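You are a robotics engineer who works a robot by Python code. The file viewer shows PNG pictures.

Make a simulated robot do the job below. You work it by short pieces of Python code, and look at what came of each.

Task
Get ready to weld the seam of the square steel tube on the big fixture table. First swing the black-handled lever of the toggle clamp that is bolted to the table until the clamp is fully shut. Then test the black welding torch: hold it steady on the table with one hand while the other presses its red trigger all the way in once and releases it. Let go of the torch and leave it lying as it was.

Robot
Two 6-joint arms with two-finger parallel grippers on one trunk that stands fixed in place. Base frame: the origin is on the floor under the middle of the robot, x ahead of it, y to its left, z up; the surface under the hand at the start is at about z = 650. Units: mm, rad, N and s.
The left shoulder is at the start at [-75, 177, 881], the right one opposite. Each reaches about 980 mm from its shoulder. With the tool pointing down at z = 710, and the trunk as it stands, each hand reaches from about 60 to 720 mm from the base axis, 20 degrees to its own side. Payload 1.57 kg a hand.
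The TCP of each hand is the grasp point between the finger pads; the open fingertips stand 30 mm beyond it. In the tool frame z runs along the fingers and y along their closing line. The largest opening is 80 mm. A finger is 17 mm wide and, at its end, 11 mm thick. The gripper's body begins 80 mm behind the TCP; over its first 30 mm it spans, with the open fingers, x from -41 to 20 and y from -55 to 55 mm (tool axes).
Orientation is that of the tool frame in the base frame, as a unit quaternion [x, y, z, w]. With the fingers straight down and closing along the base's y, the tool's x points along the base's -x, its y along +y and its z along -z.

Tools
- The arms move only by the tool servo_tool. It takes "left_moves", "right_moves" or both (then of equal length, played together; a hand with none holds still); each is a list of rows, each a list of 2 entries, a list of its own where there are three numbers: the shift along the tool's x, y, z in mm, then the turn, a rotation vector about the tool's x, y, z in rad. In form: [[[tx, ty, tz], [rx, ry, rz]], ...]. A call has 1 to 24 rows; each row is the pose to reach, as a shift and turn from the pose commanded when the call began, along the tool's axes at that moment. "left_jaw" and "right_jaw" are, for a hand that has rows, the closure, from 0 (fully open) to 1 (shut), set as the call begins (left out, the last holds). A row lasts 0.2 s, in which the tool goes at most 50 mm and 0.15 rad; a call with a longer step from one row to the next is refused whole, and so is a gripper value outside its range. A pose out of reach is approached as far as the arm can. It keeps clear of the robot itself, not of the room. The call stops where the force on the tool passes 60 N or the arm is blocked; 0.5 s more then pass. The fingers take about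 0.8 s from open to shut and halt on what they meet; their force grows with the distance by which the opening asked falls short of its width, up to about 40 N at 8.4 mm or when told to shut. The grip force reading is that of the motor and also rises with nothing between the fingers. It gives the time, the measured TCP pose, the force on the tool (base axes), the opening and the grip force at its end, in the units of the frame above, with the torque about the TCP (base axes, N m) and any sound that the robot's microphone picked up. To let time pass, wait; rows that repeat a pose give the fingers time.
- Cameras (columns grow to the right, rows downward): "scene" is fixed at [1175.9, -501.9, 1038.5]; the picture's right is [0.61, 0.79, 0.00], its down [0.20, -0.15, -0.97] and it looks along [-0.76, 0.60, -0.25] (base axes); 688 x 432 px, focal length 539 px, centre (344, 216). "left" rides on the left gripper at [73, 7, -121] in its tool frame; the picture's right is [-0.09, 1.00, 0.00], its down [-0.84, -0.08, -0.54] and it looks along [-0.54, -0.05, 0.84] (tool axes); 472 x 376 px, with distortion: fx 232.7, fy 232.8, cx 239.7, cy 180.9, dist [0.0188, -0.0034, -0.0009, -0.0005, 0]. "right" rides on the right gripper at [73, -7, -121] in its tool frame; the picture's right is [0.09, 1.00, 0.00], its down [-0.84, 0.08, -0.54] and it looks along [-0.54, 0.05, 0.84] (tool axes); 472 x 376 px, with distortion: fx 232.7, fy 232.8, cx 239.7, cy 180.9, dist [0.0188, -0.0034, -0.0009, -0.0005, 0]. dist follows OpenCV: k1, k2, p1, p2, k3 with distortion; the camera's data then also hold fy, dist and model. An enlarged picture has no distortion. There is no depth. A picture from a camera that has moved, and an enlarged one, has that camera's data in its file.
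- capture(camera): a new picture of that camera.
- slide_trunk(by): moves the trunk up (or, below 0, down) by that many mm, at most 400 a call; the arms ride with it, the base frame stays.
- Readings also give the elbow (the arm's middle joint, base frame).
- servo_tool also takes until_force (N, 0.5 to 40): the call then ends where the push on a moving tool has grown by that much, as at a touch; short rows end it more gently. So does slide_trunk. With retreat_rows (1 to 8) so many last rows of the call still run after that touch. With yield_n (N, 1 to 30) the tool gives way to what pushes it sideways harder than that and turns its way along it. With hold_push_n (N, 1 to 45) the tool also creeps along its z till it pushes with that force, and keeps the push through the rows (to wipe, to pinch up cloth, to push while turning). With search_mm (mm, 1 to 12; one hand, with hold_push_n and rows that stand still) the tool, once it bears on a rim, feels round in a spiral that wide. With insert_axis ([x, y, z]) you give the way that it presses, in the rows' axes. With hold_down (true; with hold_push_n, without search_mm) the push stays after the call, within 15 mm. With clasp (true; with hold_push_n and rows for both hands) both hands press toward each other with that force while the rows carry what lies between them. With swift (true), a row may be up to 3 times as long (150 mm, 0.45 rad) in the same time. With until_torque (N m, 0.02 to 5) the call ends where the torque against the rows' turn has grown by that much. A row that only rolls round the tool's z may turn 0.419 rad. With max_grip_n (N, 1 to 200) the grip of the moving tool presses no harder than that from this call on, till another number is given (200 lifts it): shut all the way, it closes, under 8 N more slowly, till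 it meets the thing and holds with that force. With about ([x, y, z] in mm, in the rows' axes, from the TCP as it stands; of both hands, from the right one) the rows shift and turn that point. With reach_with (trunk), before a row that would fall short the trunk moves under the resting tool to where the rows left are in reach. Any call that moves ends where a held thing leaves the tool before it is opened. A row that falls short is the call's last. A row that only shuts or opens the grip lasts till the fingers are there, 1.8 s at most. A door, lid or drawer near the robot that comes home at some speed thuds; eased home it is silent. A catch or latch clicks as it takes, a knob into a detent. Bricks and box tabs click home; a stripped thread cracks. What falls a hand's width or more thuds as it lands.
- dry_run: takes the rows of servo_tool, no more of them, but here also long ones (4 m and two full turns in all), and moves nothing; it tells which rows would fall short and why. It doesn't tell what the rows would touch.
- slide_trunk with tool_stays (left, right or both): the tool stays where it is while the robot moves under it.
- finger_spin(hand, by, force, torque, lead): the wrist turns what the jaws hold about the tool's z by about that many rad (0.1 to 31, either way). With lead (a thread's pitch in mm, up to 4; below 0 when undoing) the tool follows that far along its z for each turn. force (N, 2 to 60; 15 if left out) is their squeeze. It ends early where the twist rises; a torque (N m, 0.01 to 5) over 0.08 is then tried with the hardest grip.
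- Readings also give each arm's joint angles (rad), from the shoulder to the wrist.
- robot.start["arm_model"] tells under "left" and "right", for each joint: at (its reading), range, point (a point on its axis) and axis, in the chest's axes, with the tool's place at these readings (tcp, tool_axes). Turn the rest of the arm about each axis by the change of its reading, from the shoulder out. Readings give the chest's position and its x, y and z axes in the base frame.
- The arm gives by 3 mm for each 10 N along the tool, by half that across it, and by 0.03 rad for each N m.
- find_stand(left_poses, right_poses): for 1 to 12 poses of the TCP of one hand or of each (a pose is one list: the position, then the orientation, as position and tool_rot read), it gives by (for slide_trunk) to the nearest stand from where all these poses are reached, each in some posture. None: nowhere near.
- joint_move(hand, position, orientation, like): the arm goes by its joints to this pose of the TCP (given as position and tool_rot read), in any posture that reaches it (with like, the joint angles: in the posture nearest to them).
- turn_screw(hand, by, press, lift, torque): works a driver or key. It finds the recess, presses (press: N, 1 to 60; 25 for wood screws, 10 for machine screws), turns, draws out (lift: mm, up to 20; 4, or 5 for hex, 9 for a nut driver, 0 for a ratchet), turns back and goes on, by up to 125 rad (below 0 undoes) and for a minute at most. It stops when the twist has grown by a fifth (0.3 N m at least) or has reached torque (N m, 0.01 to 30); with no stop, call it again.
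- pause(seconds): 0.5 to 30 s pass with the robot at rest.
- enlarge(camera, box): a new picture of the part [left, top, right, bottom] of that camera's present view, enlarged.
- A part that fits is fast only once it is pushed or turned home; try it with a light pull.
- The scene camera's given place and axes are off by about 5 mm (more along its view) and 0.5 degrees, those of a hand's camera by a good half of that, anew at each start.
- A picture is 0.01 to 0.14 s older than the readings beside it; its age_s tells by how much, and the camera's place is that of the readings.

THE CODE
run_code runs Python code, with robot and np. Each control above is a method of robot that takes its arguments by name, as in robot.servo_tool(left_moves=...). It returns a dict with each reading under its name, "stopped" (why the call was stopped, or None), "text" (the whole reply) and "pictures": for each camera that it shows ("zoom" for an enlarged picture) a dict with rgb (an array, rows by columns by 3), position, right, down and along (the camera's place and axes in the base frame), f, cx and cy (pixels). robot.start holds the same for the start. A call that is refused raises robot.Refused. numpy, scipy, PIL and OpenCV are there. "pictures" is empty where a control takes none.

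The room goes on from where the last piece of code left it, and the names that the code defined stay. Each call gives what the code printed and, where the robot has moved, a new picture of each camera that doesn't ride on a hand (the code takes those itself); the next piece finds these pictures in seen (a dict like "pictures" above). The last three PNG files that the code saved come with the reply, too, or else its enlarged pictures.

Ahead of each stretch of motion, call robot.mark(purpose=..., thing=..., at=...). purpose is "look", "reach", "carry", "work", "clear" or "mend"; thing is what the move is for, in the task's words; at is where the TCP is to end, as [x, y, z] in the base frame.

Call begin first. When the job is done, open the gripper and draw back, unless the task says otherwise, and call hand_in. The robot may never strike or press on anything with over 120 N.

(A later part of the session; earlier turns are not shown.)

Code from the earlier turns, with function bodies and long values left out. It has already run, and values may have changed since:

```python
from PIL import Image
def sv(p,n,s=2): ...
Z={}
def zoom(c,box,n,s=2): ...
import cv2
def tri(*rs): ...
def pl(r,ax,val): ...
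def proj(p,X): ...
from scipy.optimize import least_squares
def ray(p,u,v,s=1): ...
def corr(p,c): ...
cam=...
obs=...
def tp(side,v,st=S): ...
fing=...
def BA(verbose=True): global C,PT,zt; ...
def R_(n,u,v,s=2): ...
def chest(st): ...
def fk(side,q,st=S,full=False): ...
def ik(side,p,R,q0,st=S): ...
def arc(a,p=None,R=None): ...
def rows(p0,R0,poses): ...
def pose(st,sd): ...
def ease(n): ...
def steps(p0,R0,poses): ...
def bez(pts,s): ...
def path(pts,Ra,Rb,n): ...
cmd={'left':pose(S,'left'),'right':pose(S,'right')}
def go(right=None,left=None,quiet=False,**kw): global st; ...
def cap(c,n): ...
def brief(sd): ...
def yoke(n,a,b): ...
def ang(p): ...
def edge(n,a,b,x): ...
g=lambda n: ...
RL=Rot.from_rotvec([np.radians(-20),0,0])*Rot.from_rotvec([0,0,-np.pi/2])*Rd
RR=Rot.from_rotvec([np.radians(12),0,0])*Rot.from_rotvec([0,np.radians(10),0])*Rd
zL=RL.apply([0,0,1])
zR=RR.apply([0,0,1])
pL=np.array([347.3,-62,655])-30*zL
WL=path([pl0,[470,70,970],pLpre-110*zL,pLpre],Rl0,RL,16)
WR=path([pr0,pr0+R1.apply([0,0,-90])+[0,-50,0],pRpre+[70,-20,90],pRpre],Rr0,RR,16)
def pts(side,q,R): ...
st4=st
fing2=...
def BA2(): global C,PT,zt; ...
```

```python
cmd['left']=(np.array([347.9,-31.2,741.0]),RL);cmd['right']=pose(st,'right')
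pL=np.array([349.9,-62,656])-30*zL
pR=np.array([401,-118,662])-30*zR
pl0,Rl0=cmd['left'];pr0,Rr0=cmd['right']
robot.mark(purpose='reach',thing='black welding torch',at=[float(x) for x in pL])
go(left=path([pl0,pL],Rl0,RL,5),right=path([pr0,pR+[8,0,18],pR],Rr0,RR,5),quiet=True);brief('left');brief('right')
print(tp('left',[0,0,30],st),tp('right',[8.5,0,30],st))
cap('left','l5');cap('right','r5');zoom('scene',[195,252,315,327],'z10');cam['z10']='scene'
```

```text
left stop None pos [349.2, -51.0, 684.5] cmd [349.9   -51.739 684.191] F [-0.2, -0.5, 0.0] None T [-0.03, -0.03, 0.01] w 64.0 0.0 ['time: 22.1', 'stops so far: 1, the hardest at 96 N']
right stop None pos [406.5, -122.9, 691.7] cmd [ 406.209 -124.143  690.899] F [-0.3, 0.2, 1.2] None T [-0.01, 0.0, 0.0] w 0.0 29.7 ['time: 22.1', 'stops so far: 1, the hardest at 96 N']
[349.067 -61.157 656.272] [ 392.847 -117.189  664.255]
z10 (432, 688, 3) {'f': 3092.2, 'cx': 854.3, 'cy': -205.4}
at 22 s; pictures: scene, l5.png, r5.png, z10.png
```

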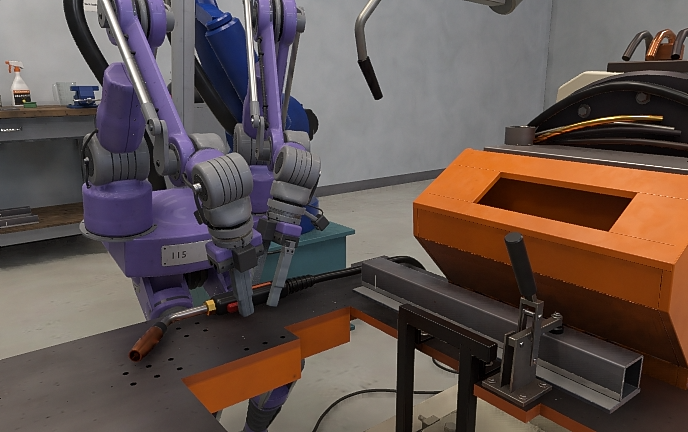

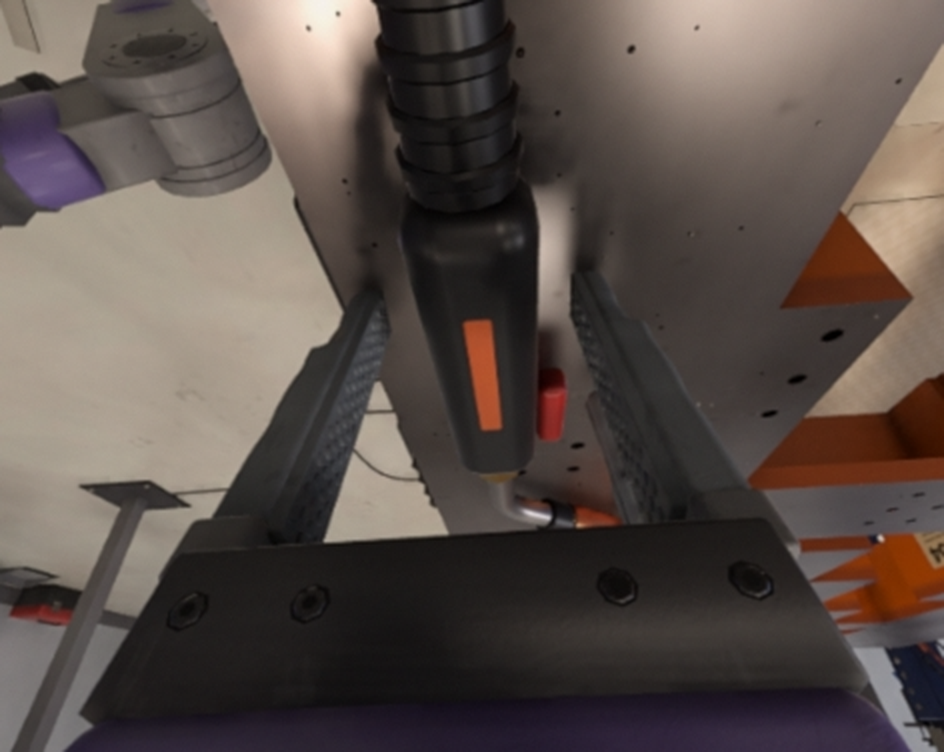

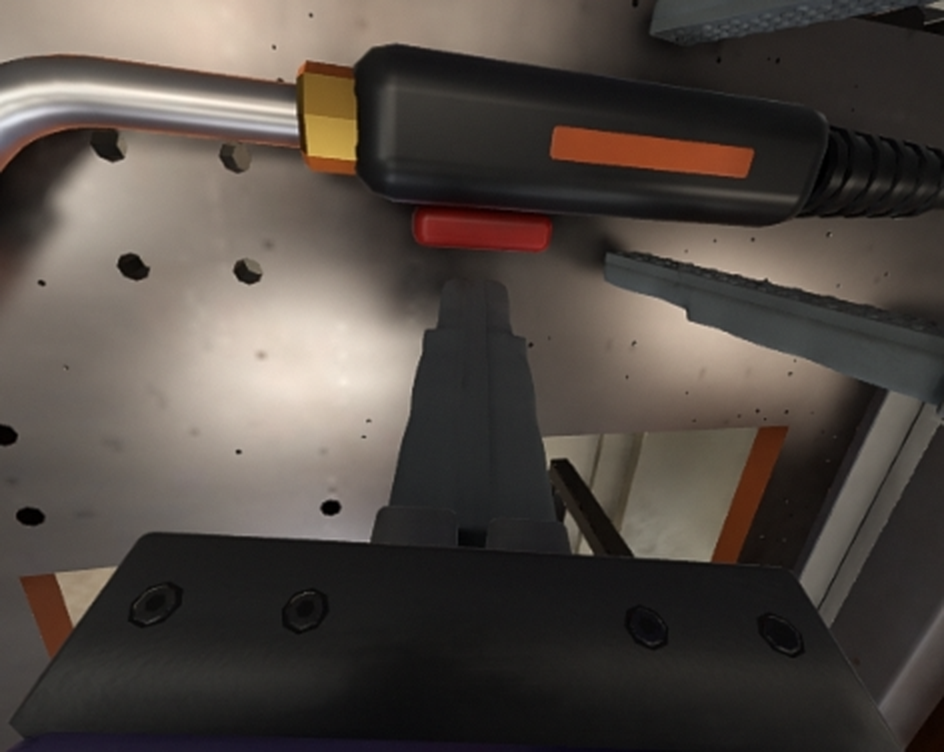

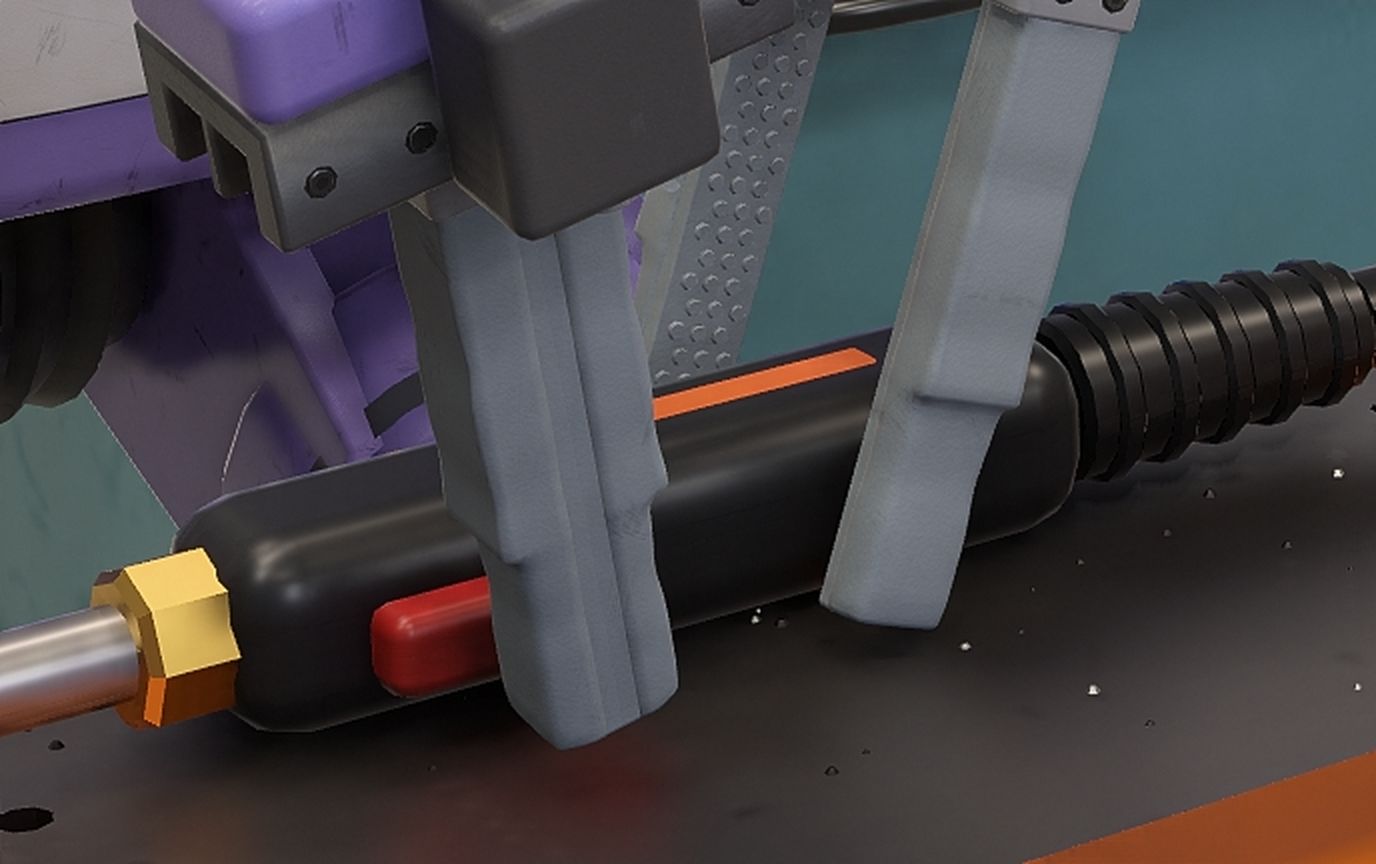

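```python
robot.mark(purpose='work',thing='black welding torch',at=[float(x) for x in pL])
go(left=[(pL,RL)]*4+[(pL-[0,0,1.2],RL)],left_jaw=1.0,quiet=True);brief('left');brief('right')
zoom('right',[170,10,330,160],'zr11');cam['zr11']='right'
zoom('scene',[195,252,315,327],'z11');cam['z11']='scene'
print('right finger tip via scene',pl(R_('z11',620,727),0,tp('right',[-8.5,0,30],st)[0]),tp('right',[-8.5,0,30],st))
print('trig z',[pl(R_('zt2',*uv),0,379) for uv in [(405,510),(410,581),(635,455),(645,513)]])
```

```text
left stop None pos [348.8, -50.5, 684.1] cmd [349.9   -51.739 682.991] F [-1.8, 2.5, 4.0] None T [-0.24, 0.01, -0.07] w 37.4 39.9 ['time: 23.6', 'stops so far: 1, the hardest at 96 N']
right stop None pos [406.5, -122.9, 691.9] cmd [ 406.209 -124.143  690.899] F [-0.2, 0.1, 0.4] None T [-0.01, -0.01, 0.01] w 0.0 30.2 ['time: 23.6', 'stops so far: 1, the hardest at 96 N']
zr11 (376, 472, 3) {'f': 590.9, 'cx': 209.7, 'cy': 429.1}
z11 (432, 688, 3) {'f': 3092.2, 'cx': 854.3, 'cy': -205.4}
right finger tip via scene [ 409.581 -118.996  660.143] [ 409.581 -116.58   661.522]
trig z [array([ 379.   , -137.86 ,  671.012]), array([ 379.   , -137.734,  659.581]), array([379.   , -99.628, 669.722]), array([379.   , -98.424, 659.883])]
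at 24 s; pictures: scene, zr11.png, z11.png
```

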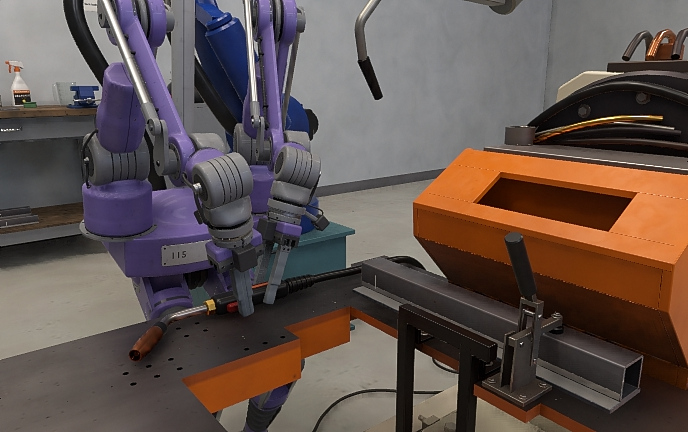

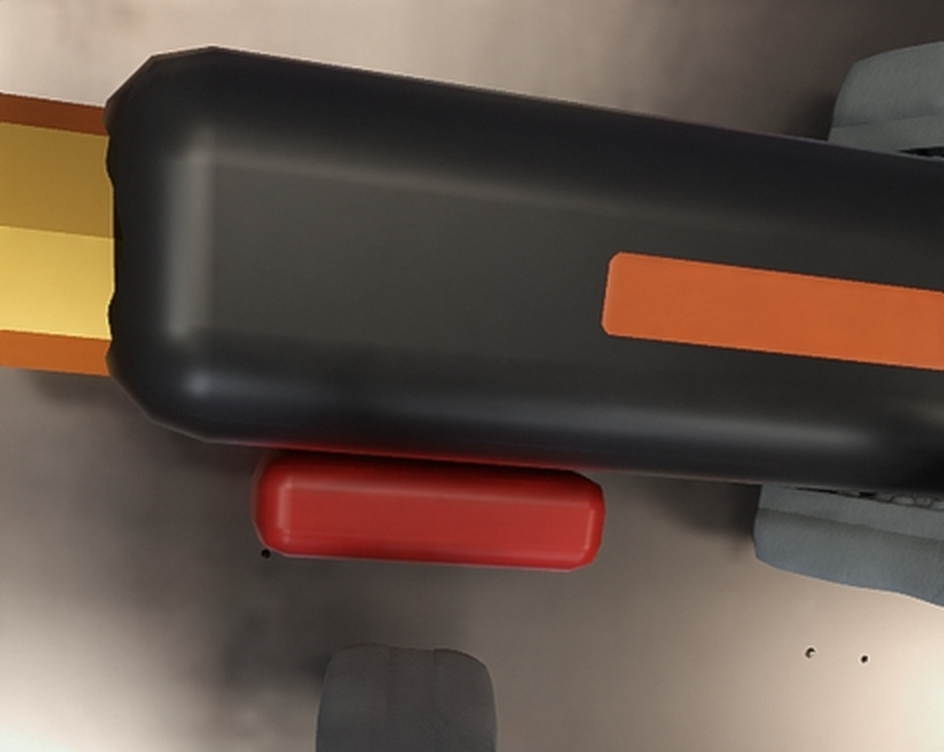

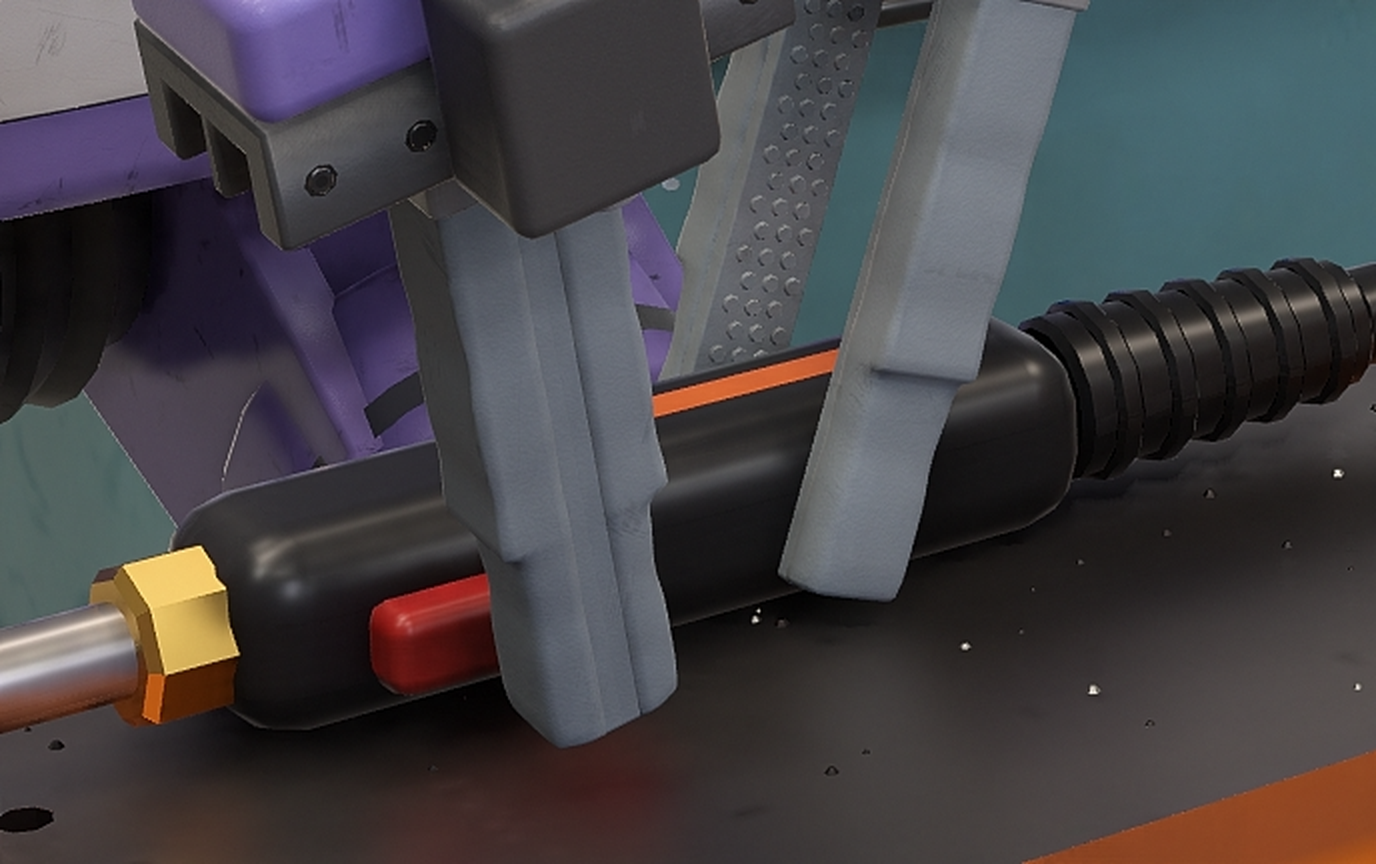

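```python
pr0,Rr0=cmd['right']
pP=pr0+[-19,2,-1.5]
robot.mark(purpose='work',thing='red trigger of the welding torch',at=[float(x) for x in pP-[4,0,0]])
go(right=[(pr0+d,RR) for d in np.array([[-4,1,-.8],[-8.5,2,-1.5],[-12,2,-1.5],[-14.5,2,-1.5],[-17,2,-1.5],[-19,2,-1.5]])],quiet=True);brief('left');brief('right')
zoom('right',[170,30,330,180],'zr12');cam['zr12']='right'
zoom('scene',[195,252,315,327],'z12');cam['z12']='scene'
```

```text
left stop None pos [348.3, -50.1, 683.3] cmd [349.9   -51.739 682.991] F [-3.4, 1.2, 5.2] None T [0.72, 0.09, -0.27] w 37.4 39.9 ['time: 25.1', 'heard: click', 'stops so far: 1, the hardest at 96 N']
right stop None pos [387.6, -123.6, 690.5] cmd [ 387.209 -122.143  689.399] F [4.7, -0.3, -0.1] None T [0.01, -0.11, -0.02] w 0.0 29.9 ['time: 25.1', 'heard: click', 'stops so far: 1, the hardest at 96 N']
zr12 (376, 472, 3) {'f': 589.3, 'cx': 209.8, 'cy': 378.5}
z12 (432, 688, 3) {'f': 3092.2, 'cx': 854.3, 'cy': -205.4}
at 25 s; pictures: scene, zr12.png, z12.png
```

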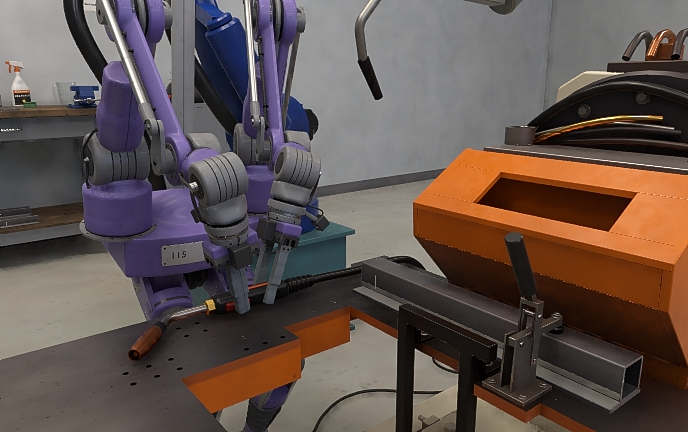

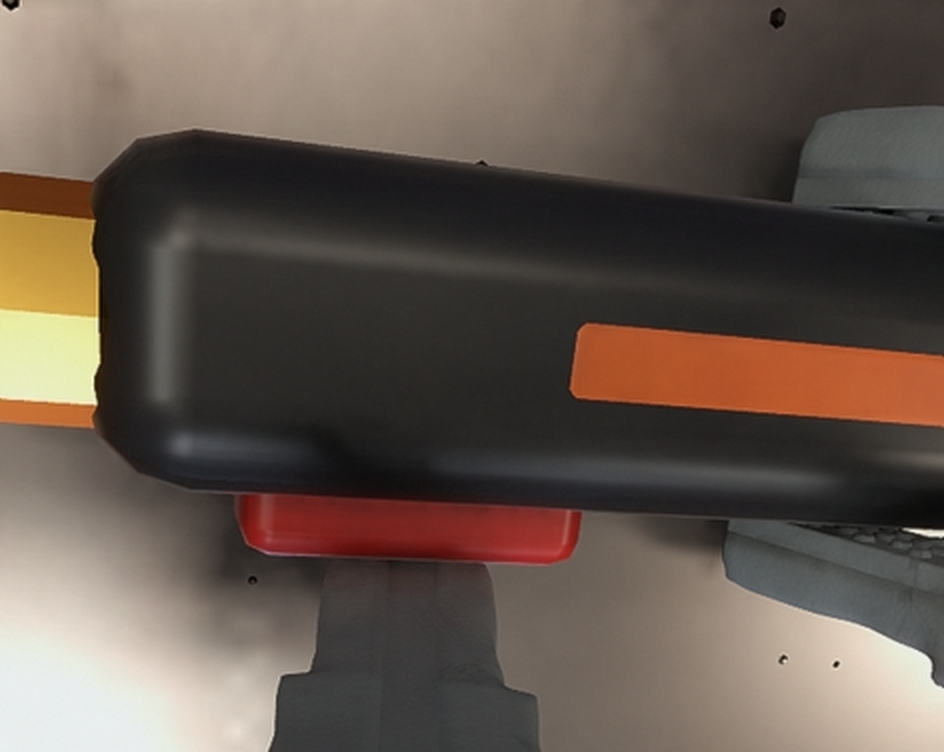

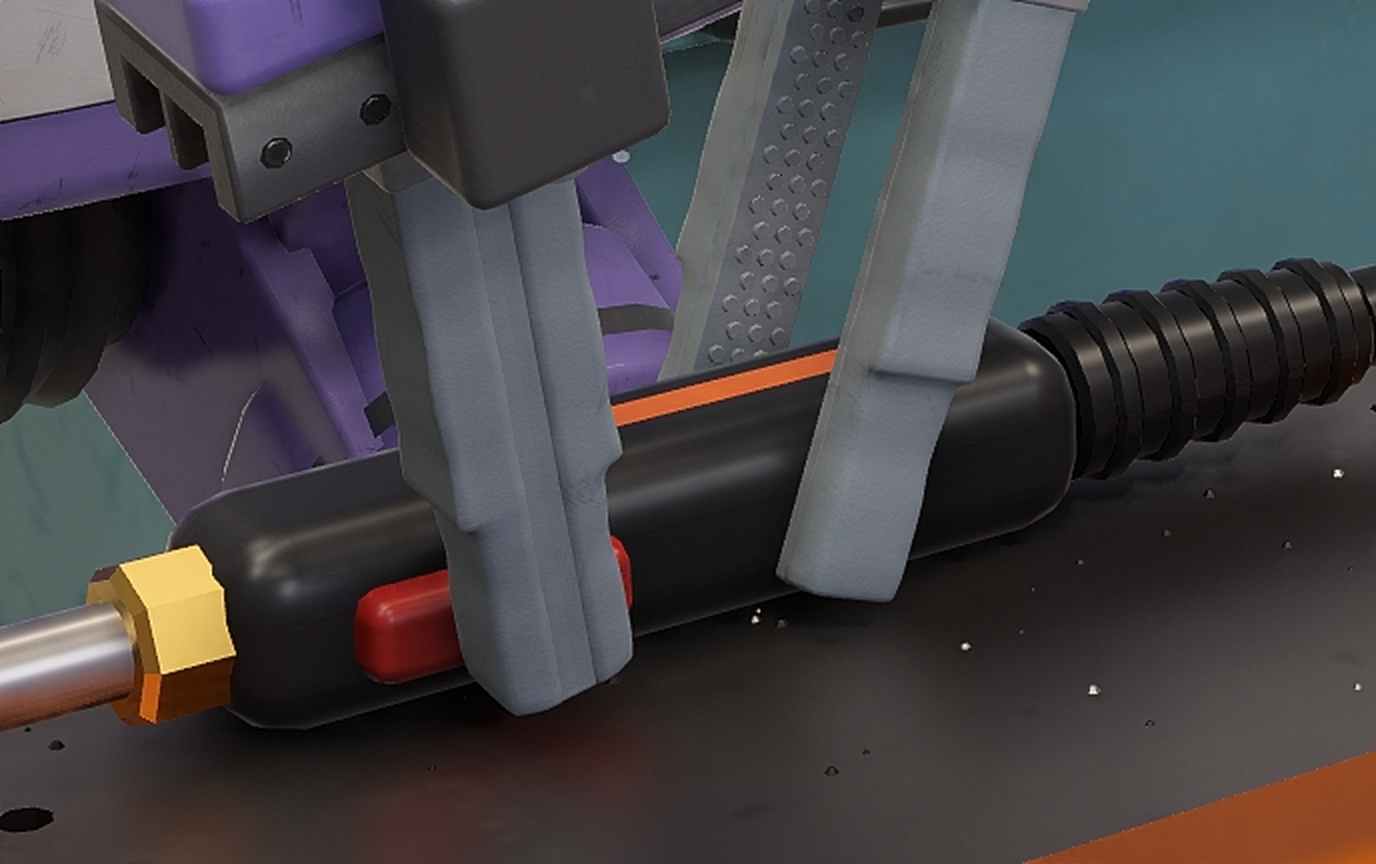

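```python
def redh(n):
    im=Z[n]['rgb'].astype(int);m=(im[...,0]>70)&(im[...,0]>2.2*im[...,1])&(im[...,1]<im[...,2]+15)
    cols=m.sum(0);c=np.where(cols>8)[0];return c[0],c[-1],cols[c[0]+20:c[0]+35].mean(),cols[c[-1]-35:c[-1]-20].mean()
go(right=[(pP-[d,0,0],RR) for d in(1.5,3)],quiet=True);brief('left');brief('right')
zoom('right',[170,30,330,180],'zr13');cam['zr13']='right'
zoom('scene',[195,252,315,327],'z13');cam['z13']='scene'
for n in('zr11','zr12','zr13'):print(n,redh(n))
```

```text
left stop None pos [348.3, -51.3, 684.0] cmd [349.9   -51.739 682.991] F [-6.6, 2.3, 2.0] None T [0.07, 0.06, -0.39] w 37.4 39.4 ['time: 25.9', 'stops so far: 1, the hardest at 96 N']
right stop None pos [385.9, -123.1, 687.8] cmd [ 384.209 -122.143  689.399] F [8.5, -0.1, -0.6] None T [0.01, -0.21, -0.06] w 0.0 29.3 ['time: 25.9', 'stops so far: 1, the hardest at 96 N']
zr13 (376, 472, 3) {'f': 589.3, 'cx': 209.8, 'cy': 378.5}
z13 (432, 688, 3) {'f': 3092.2, 'cx': 854.3, 'cy': -205.4}
zr11 (np.int64(128), np.int64(301), np.float64(47.333333333333336), np.float64(46.0))
zr12 (np.int64(120), np.int64(289), np.float64(29.333333333333332), np.float64(27.066666666666666))
zr13 (np.int64(120), np.int64(289), np.float64(29.266666666666666), np.float64(27.066666666666666))
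at 26 s; pictures: scene, zr13.png, z13.png
```

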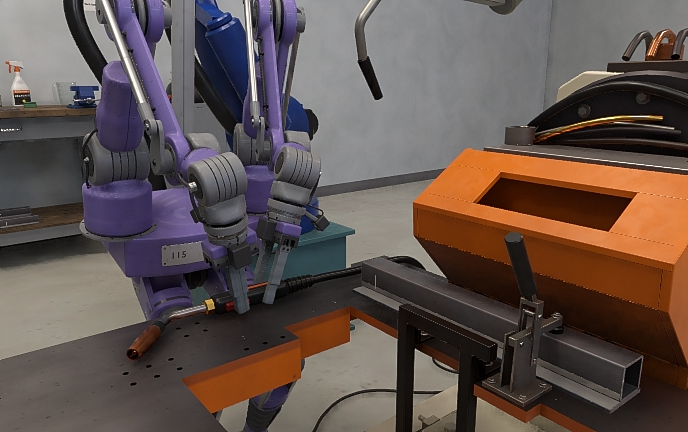

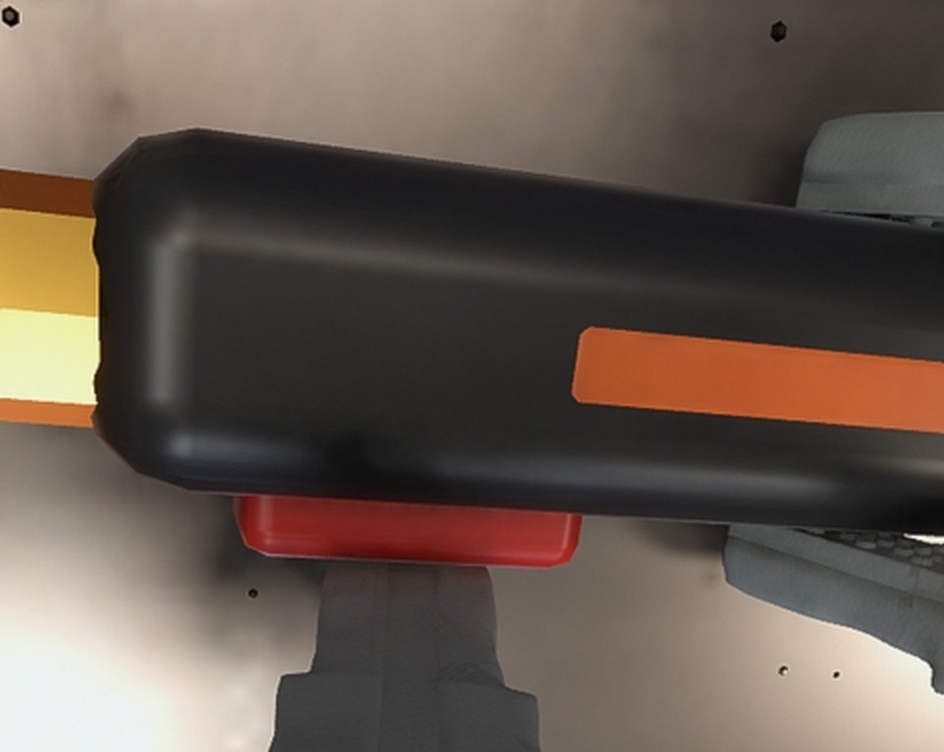

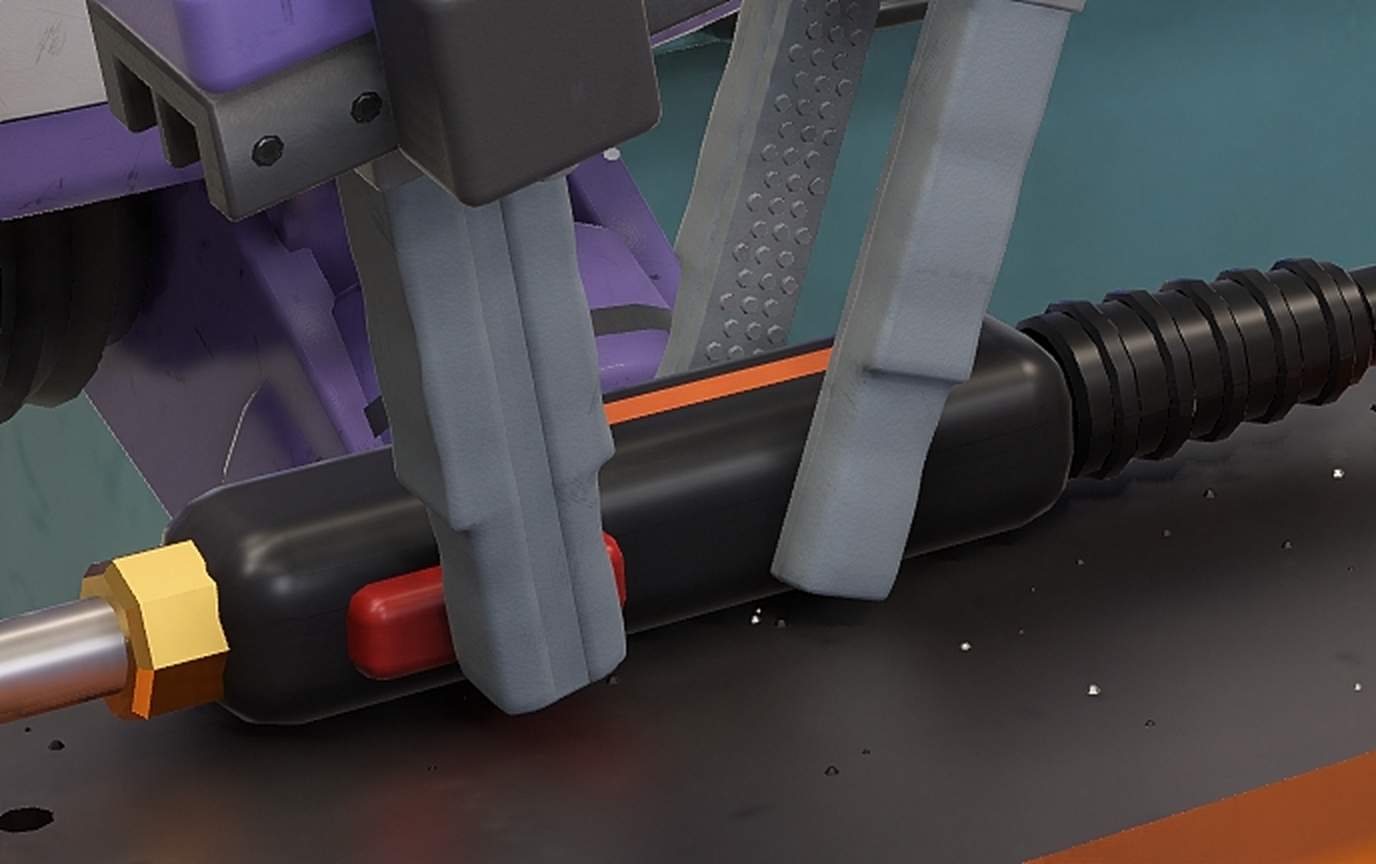

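```python
pr0,Rr0=cmd['right'];pRb=pr0+[45,-20,45]
robot.mark(purpose='clear',thing='red trigger of the welding torch',at=[float(x) for x in pRb])
go(right=path([pr0,pr0+[25,0,0],pr0+[40,-2,5],pRb],RR,RR,7),quiet=True);brief('left');brief('right')
zoom('left',[190,120,330,260],'zl14');cam['zl14']='left'
cap('right','r14')
```

```text
left stop None pos [349.9, -51.4, 683.7] cmd [349.9   -51.739 682.991] F [-0.5, 1.3, 5.7] None T [0.69, 0.22, 0.07] w 37.4 40.4 ['time: 27.6', 'stops so far: 1, the hardest at 96 N']
right stop None pos [428.6, -141.5, 733.9] cmd [ 429.209 -142.143  734.399] F [-0.1, -0.9, 0.3] None T [-0.02, 0.0, 0.02] w 0.0 29.7 ['time: 27.6', 'stops so far: 1, the hardest at 96 N']
zl14 (376, 472, 3) {'f': 626.8, 'cx': 181.4, 'cy': 163.4}
at 28 s; pictures: scene, zl14.png, r14.png
```

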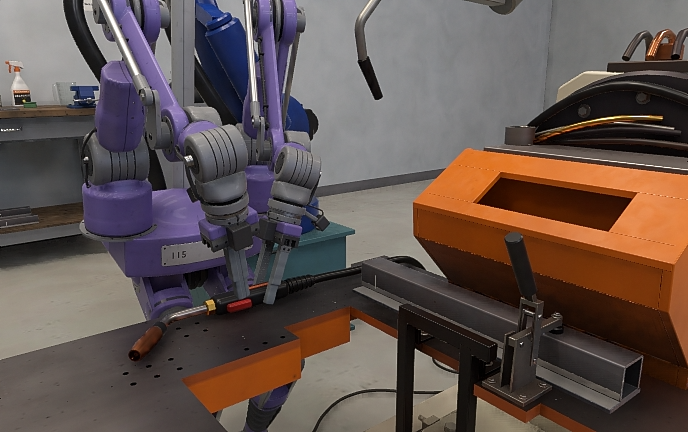

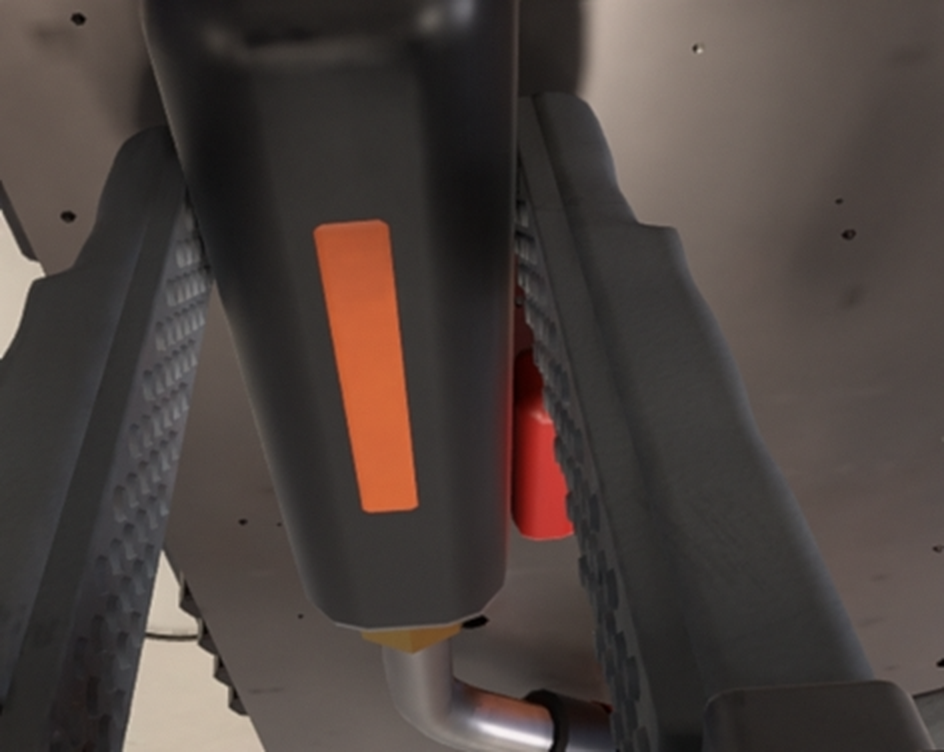

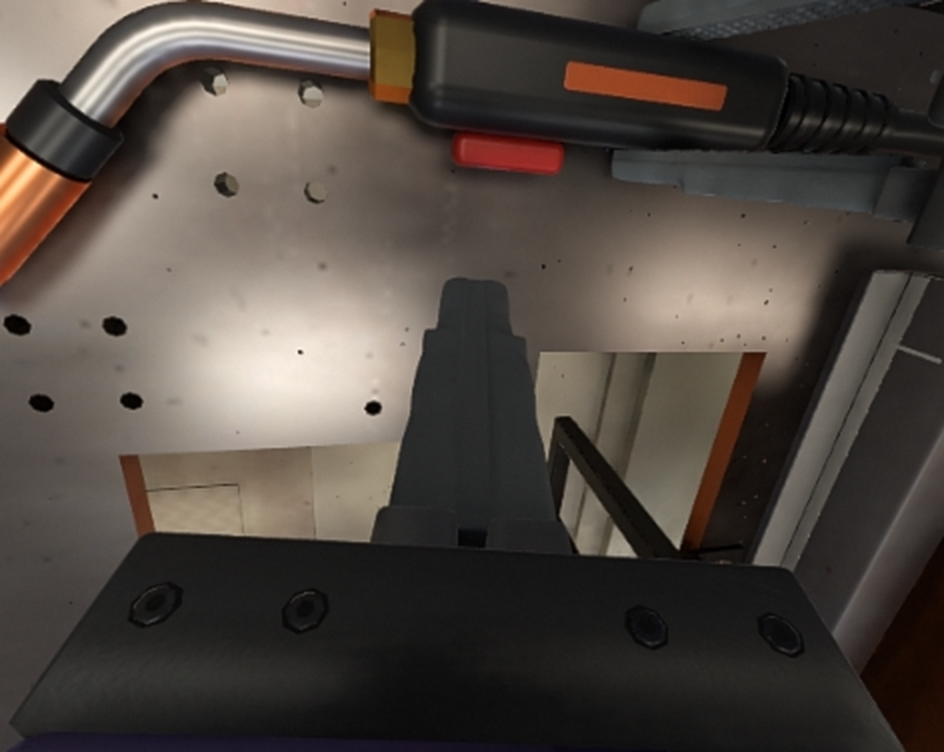

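```python
pl0,_=cmd['left'];pr0,_=cmd['right']
pLe=pl0-170*zL;pRe=pr0+[0,-70,120]
robot.mark(purpose='clear',thing='black welding torch',at=[float(x) for x in pLe])
go(left=[(pl0,RL)],left_jaw=0.0,quiet=True);brief('left')
if st['left_grip_width']>55:
    go(left=path([pl0,pLe],RL,RL,7),right=path([pr0,pRe],RR,RR,7),right_jaw=0.0,quiet=True);brief('left');brief('right')
zoom('scene',[115,255,325,375],'zt15',1);cam['zt15']='scene'
Image.fromarray(np.vstack([Z['zt']['rgb'],Z['zt15']['rgb']])).save('zt15.png')
zoom('scene',[495,298,575,368],'z15',1)
print('clamp shift px',cv2.phaseCorrelate(g('z6'),g('z15')))
```

```text
left stop None pos [349.9, -51.3, 683.7] cmd [349.9   -51.739 682.991] F [0.4, -0.2, 0.2] [0.3, 0.27, -0.13] T [0.02, -0.01, -0.01] w 79.7 0.0 ['time: 28.7', 'stops so far: 1, the hardest at 96 N']
left stop None pos [349.1, 7.8, 840.7] cmd [349.9     6.404 842.739] F [0.9, -0.1, 0.1] None T [0.01, 0.02, -0.01] w 79.7 0.0 ['time: 30.6', 'stops so far: 1, the hardest at 96 N']
right stop None pos [429.5, -211.8, 854.8] cmd [ 429.209 -212.143  854.399] F [-0.2, -0.5, 0.7] None T [-0.04, -0.03, -0.01] w 80.1 0.2 ['time: 30.6', 'stops so far: 1, the hardest at 96 N']
zt15 (432, 688, 3) {'f': 1767.0, 'cx': 750.2, 'cy': -108.3}
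z15 (432, 688, 3) {'f': 3328.5, 'cx': -834.7, 'cy': -506.1}
clamp shift px ((-0.02503522057419616, -0.08985544553267744), 0.8701733616016529)
at 31 s; pictures: scene, zt15.png, z15.png
```

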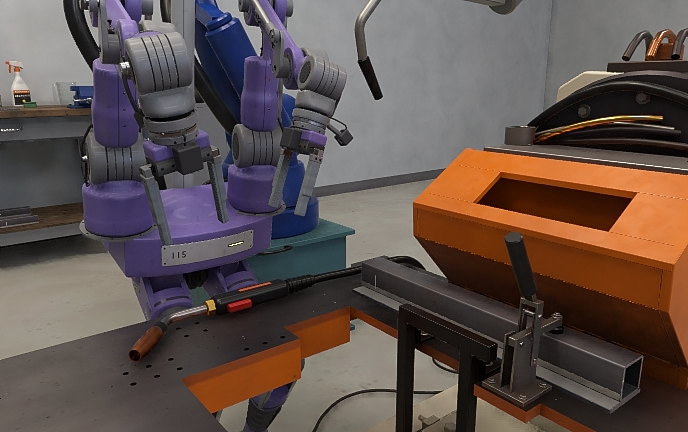

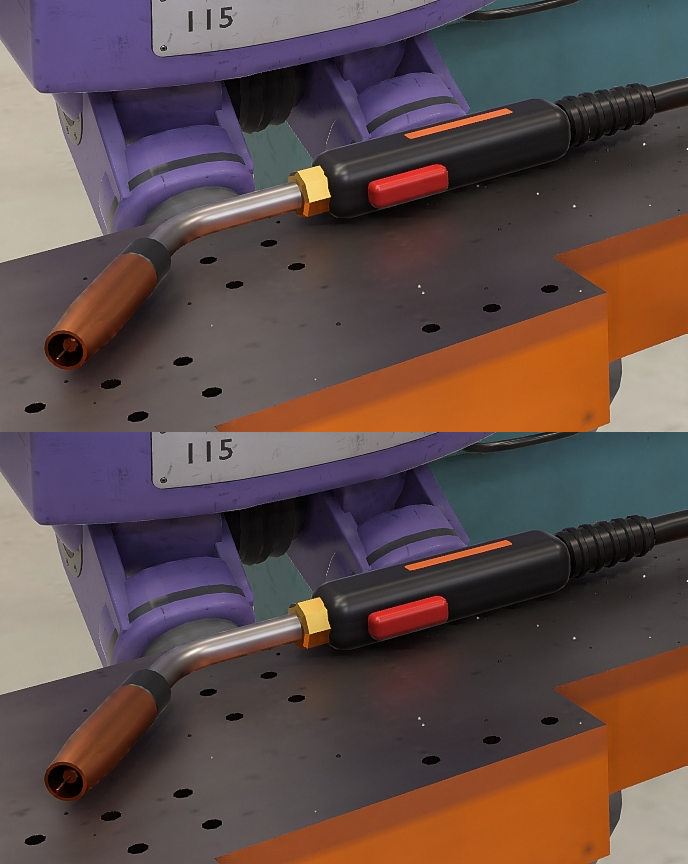

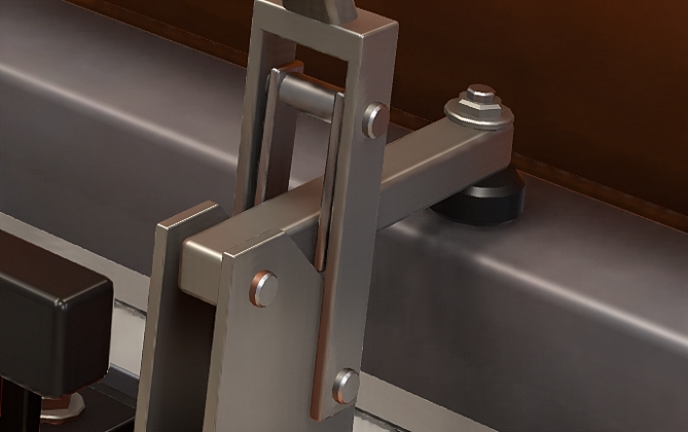

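Request:
hand_in()

```text
Handed in.
```

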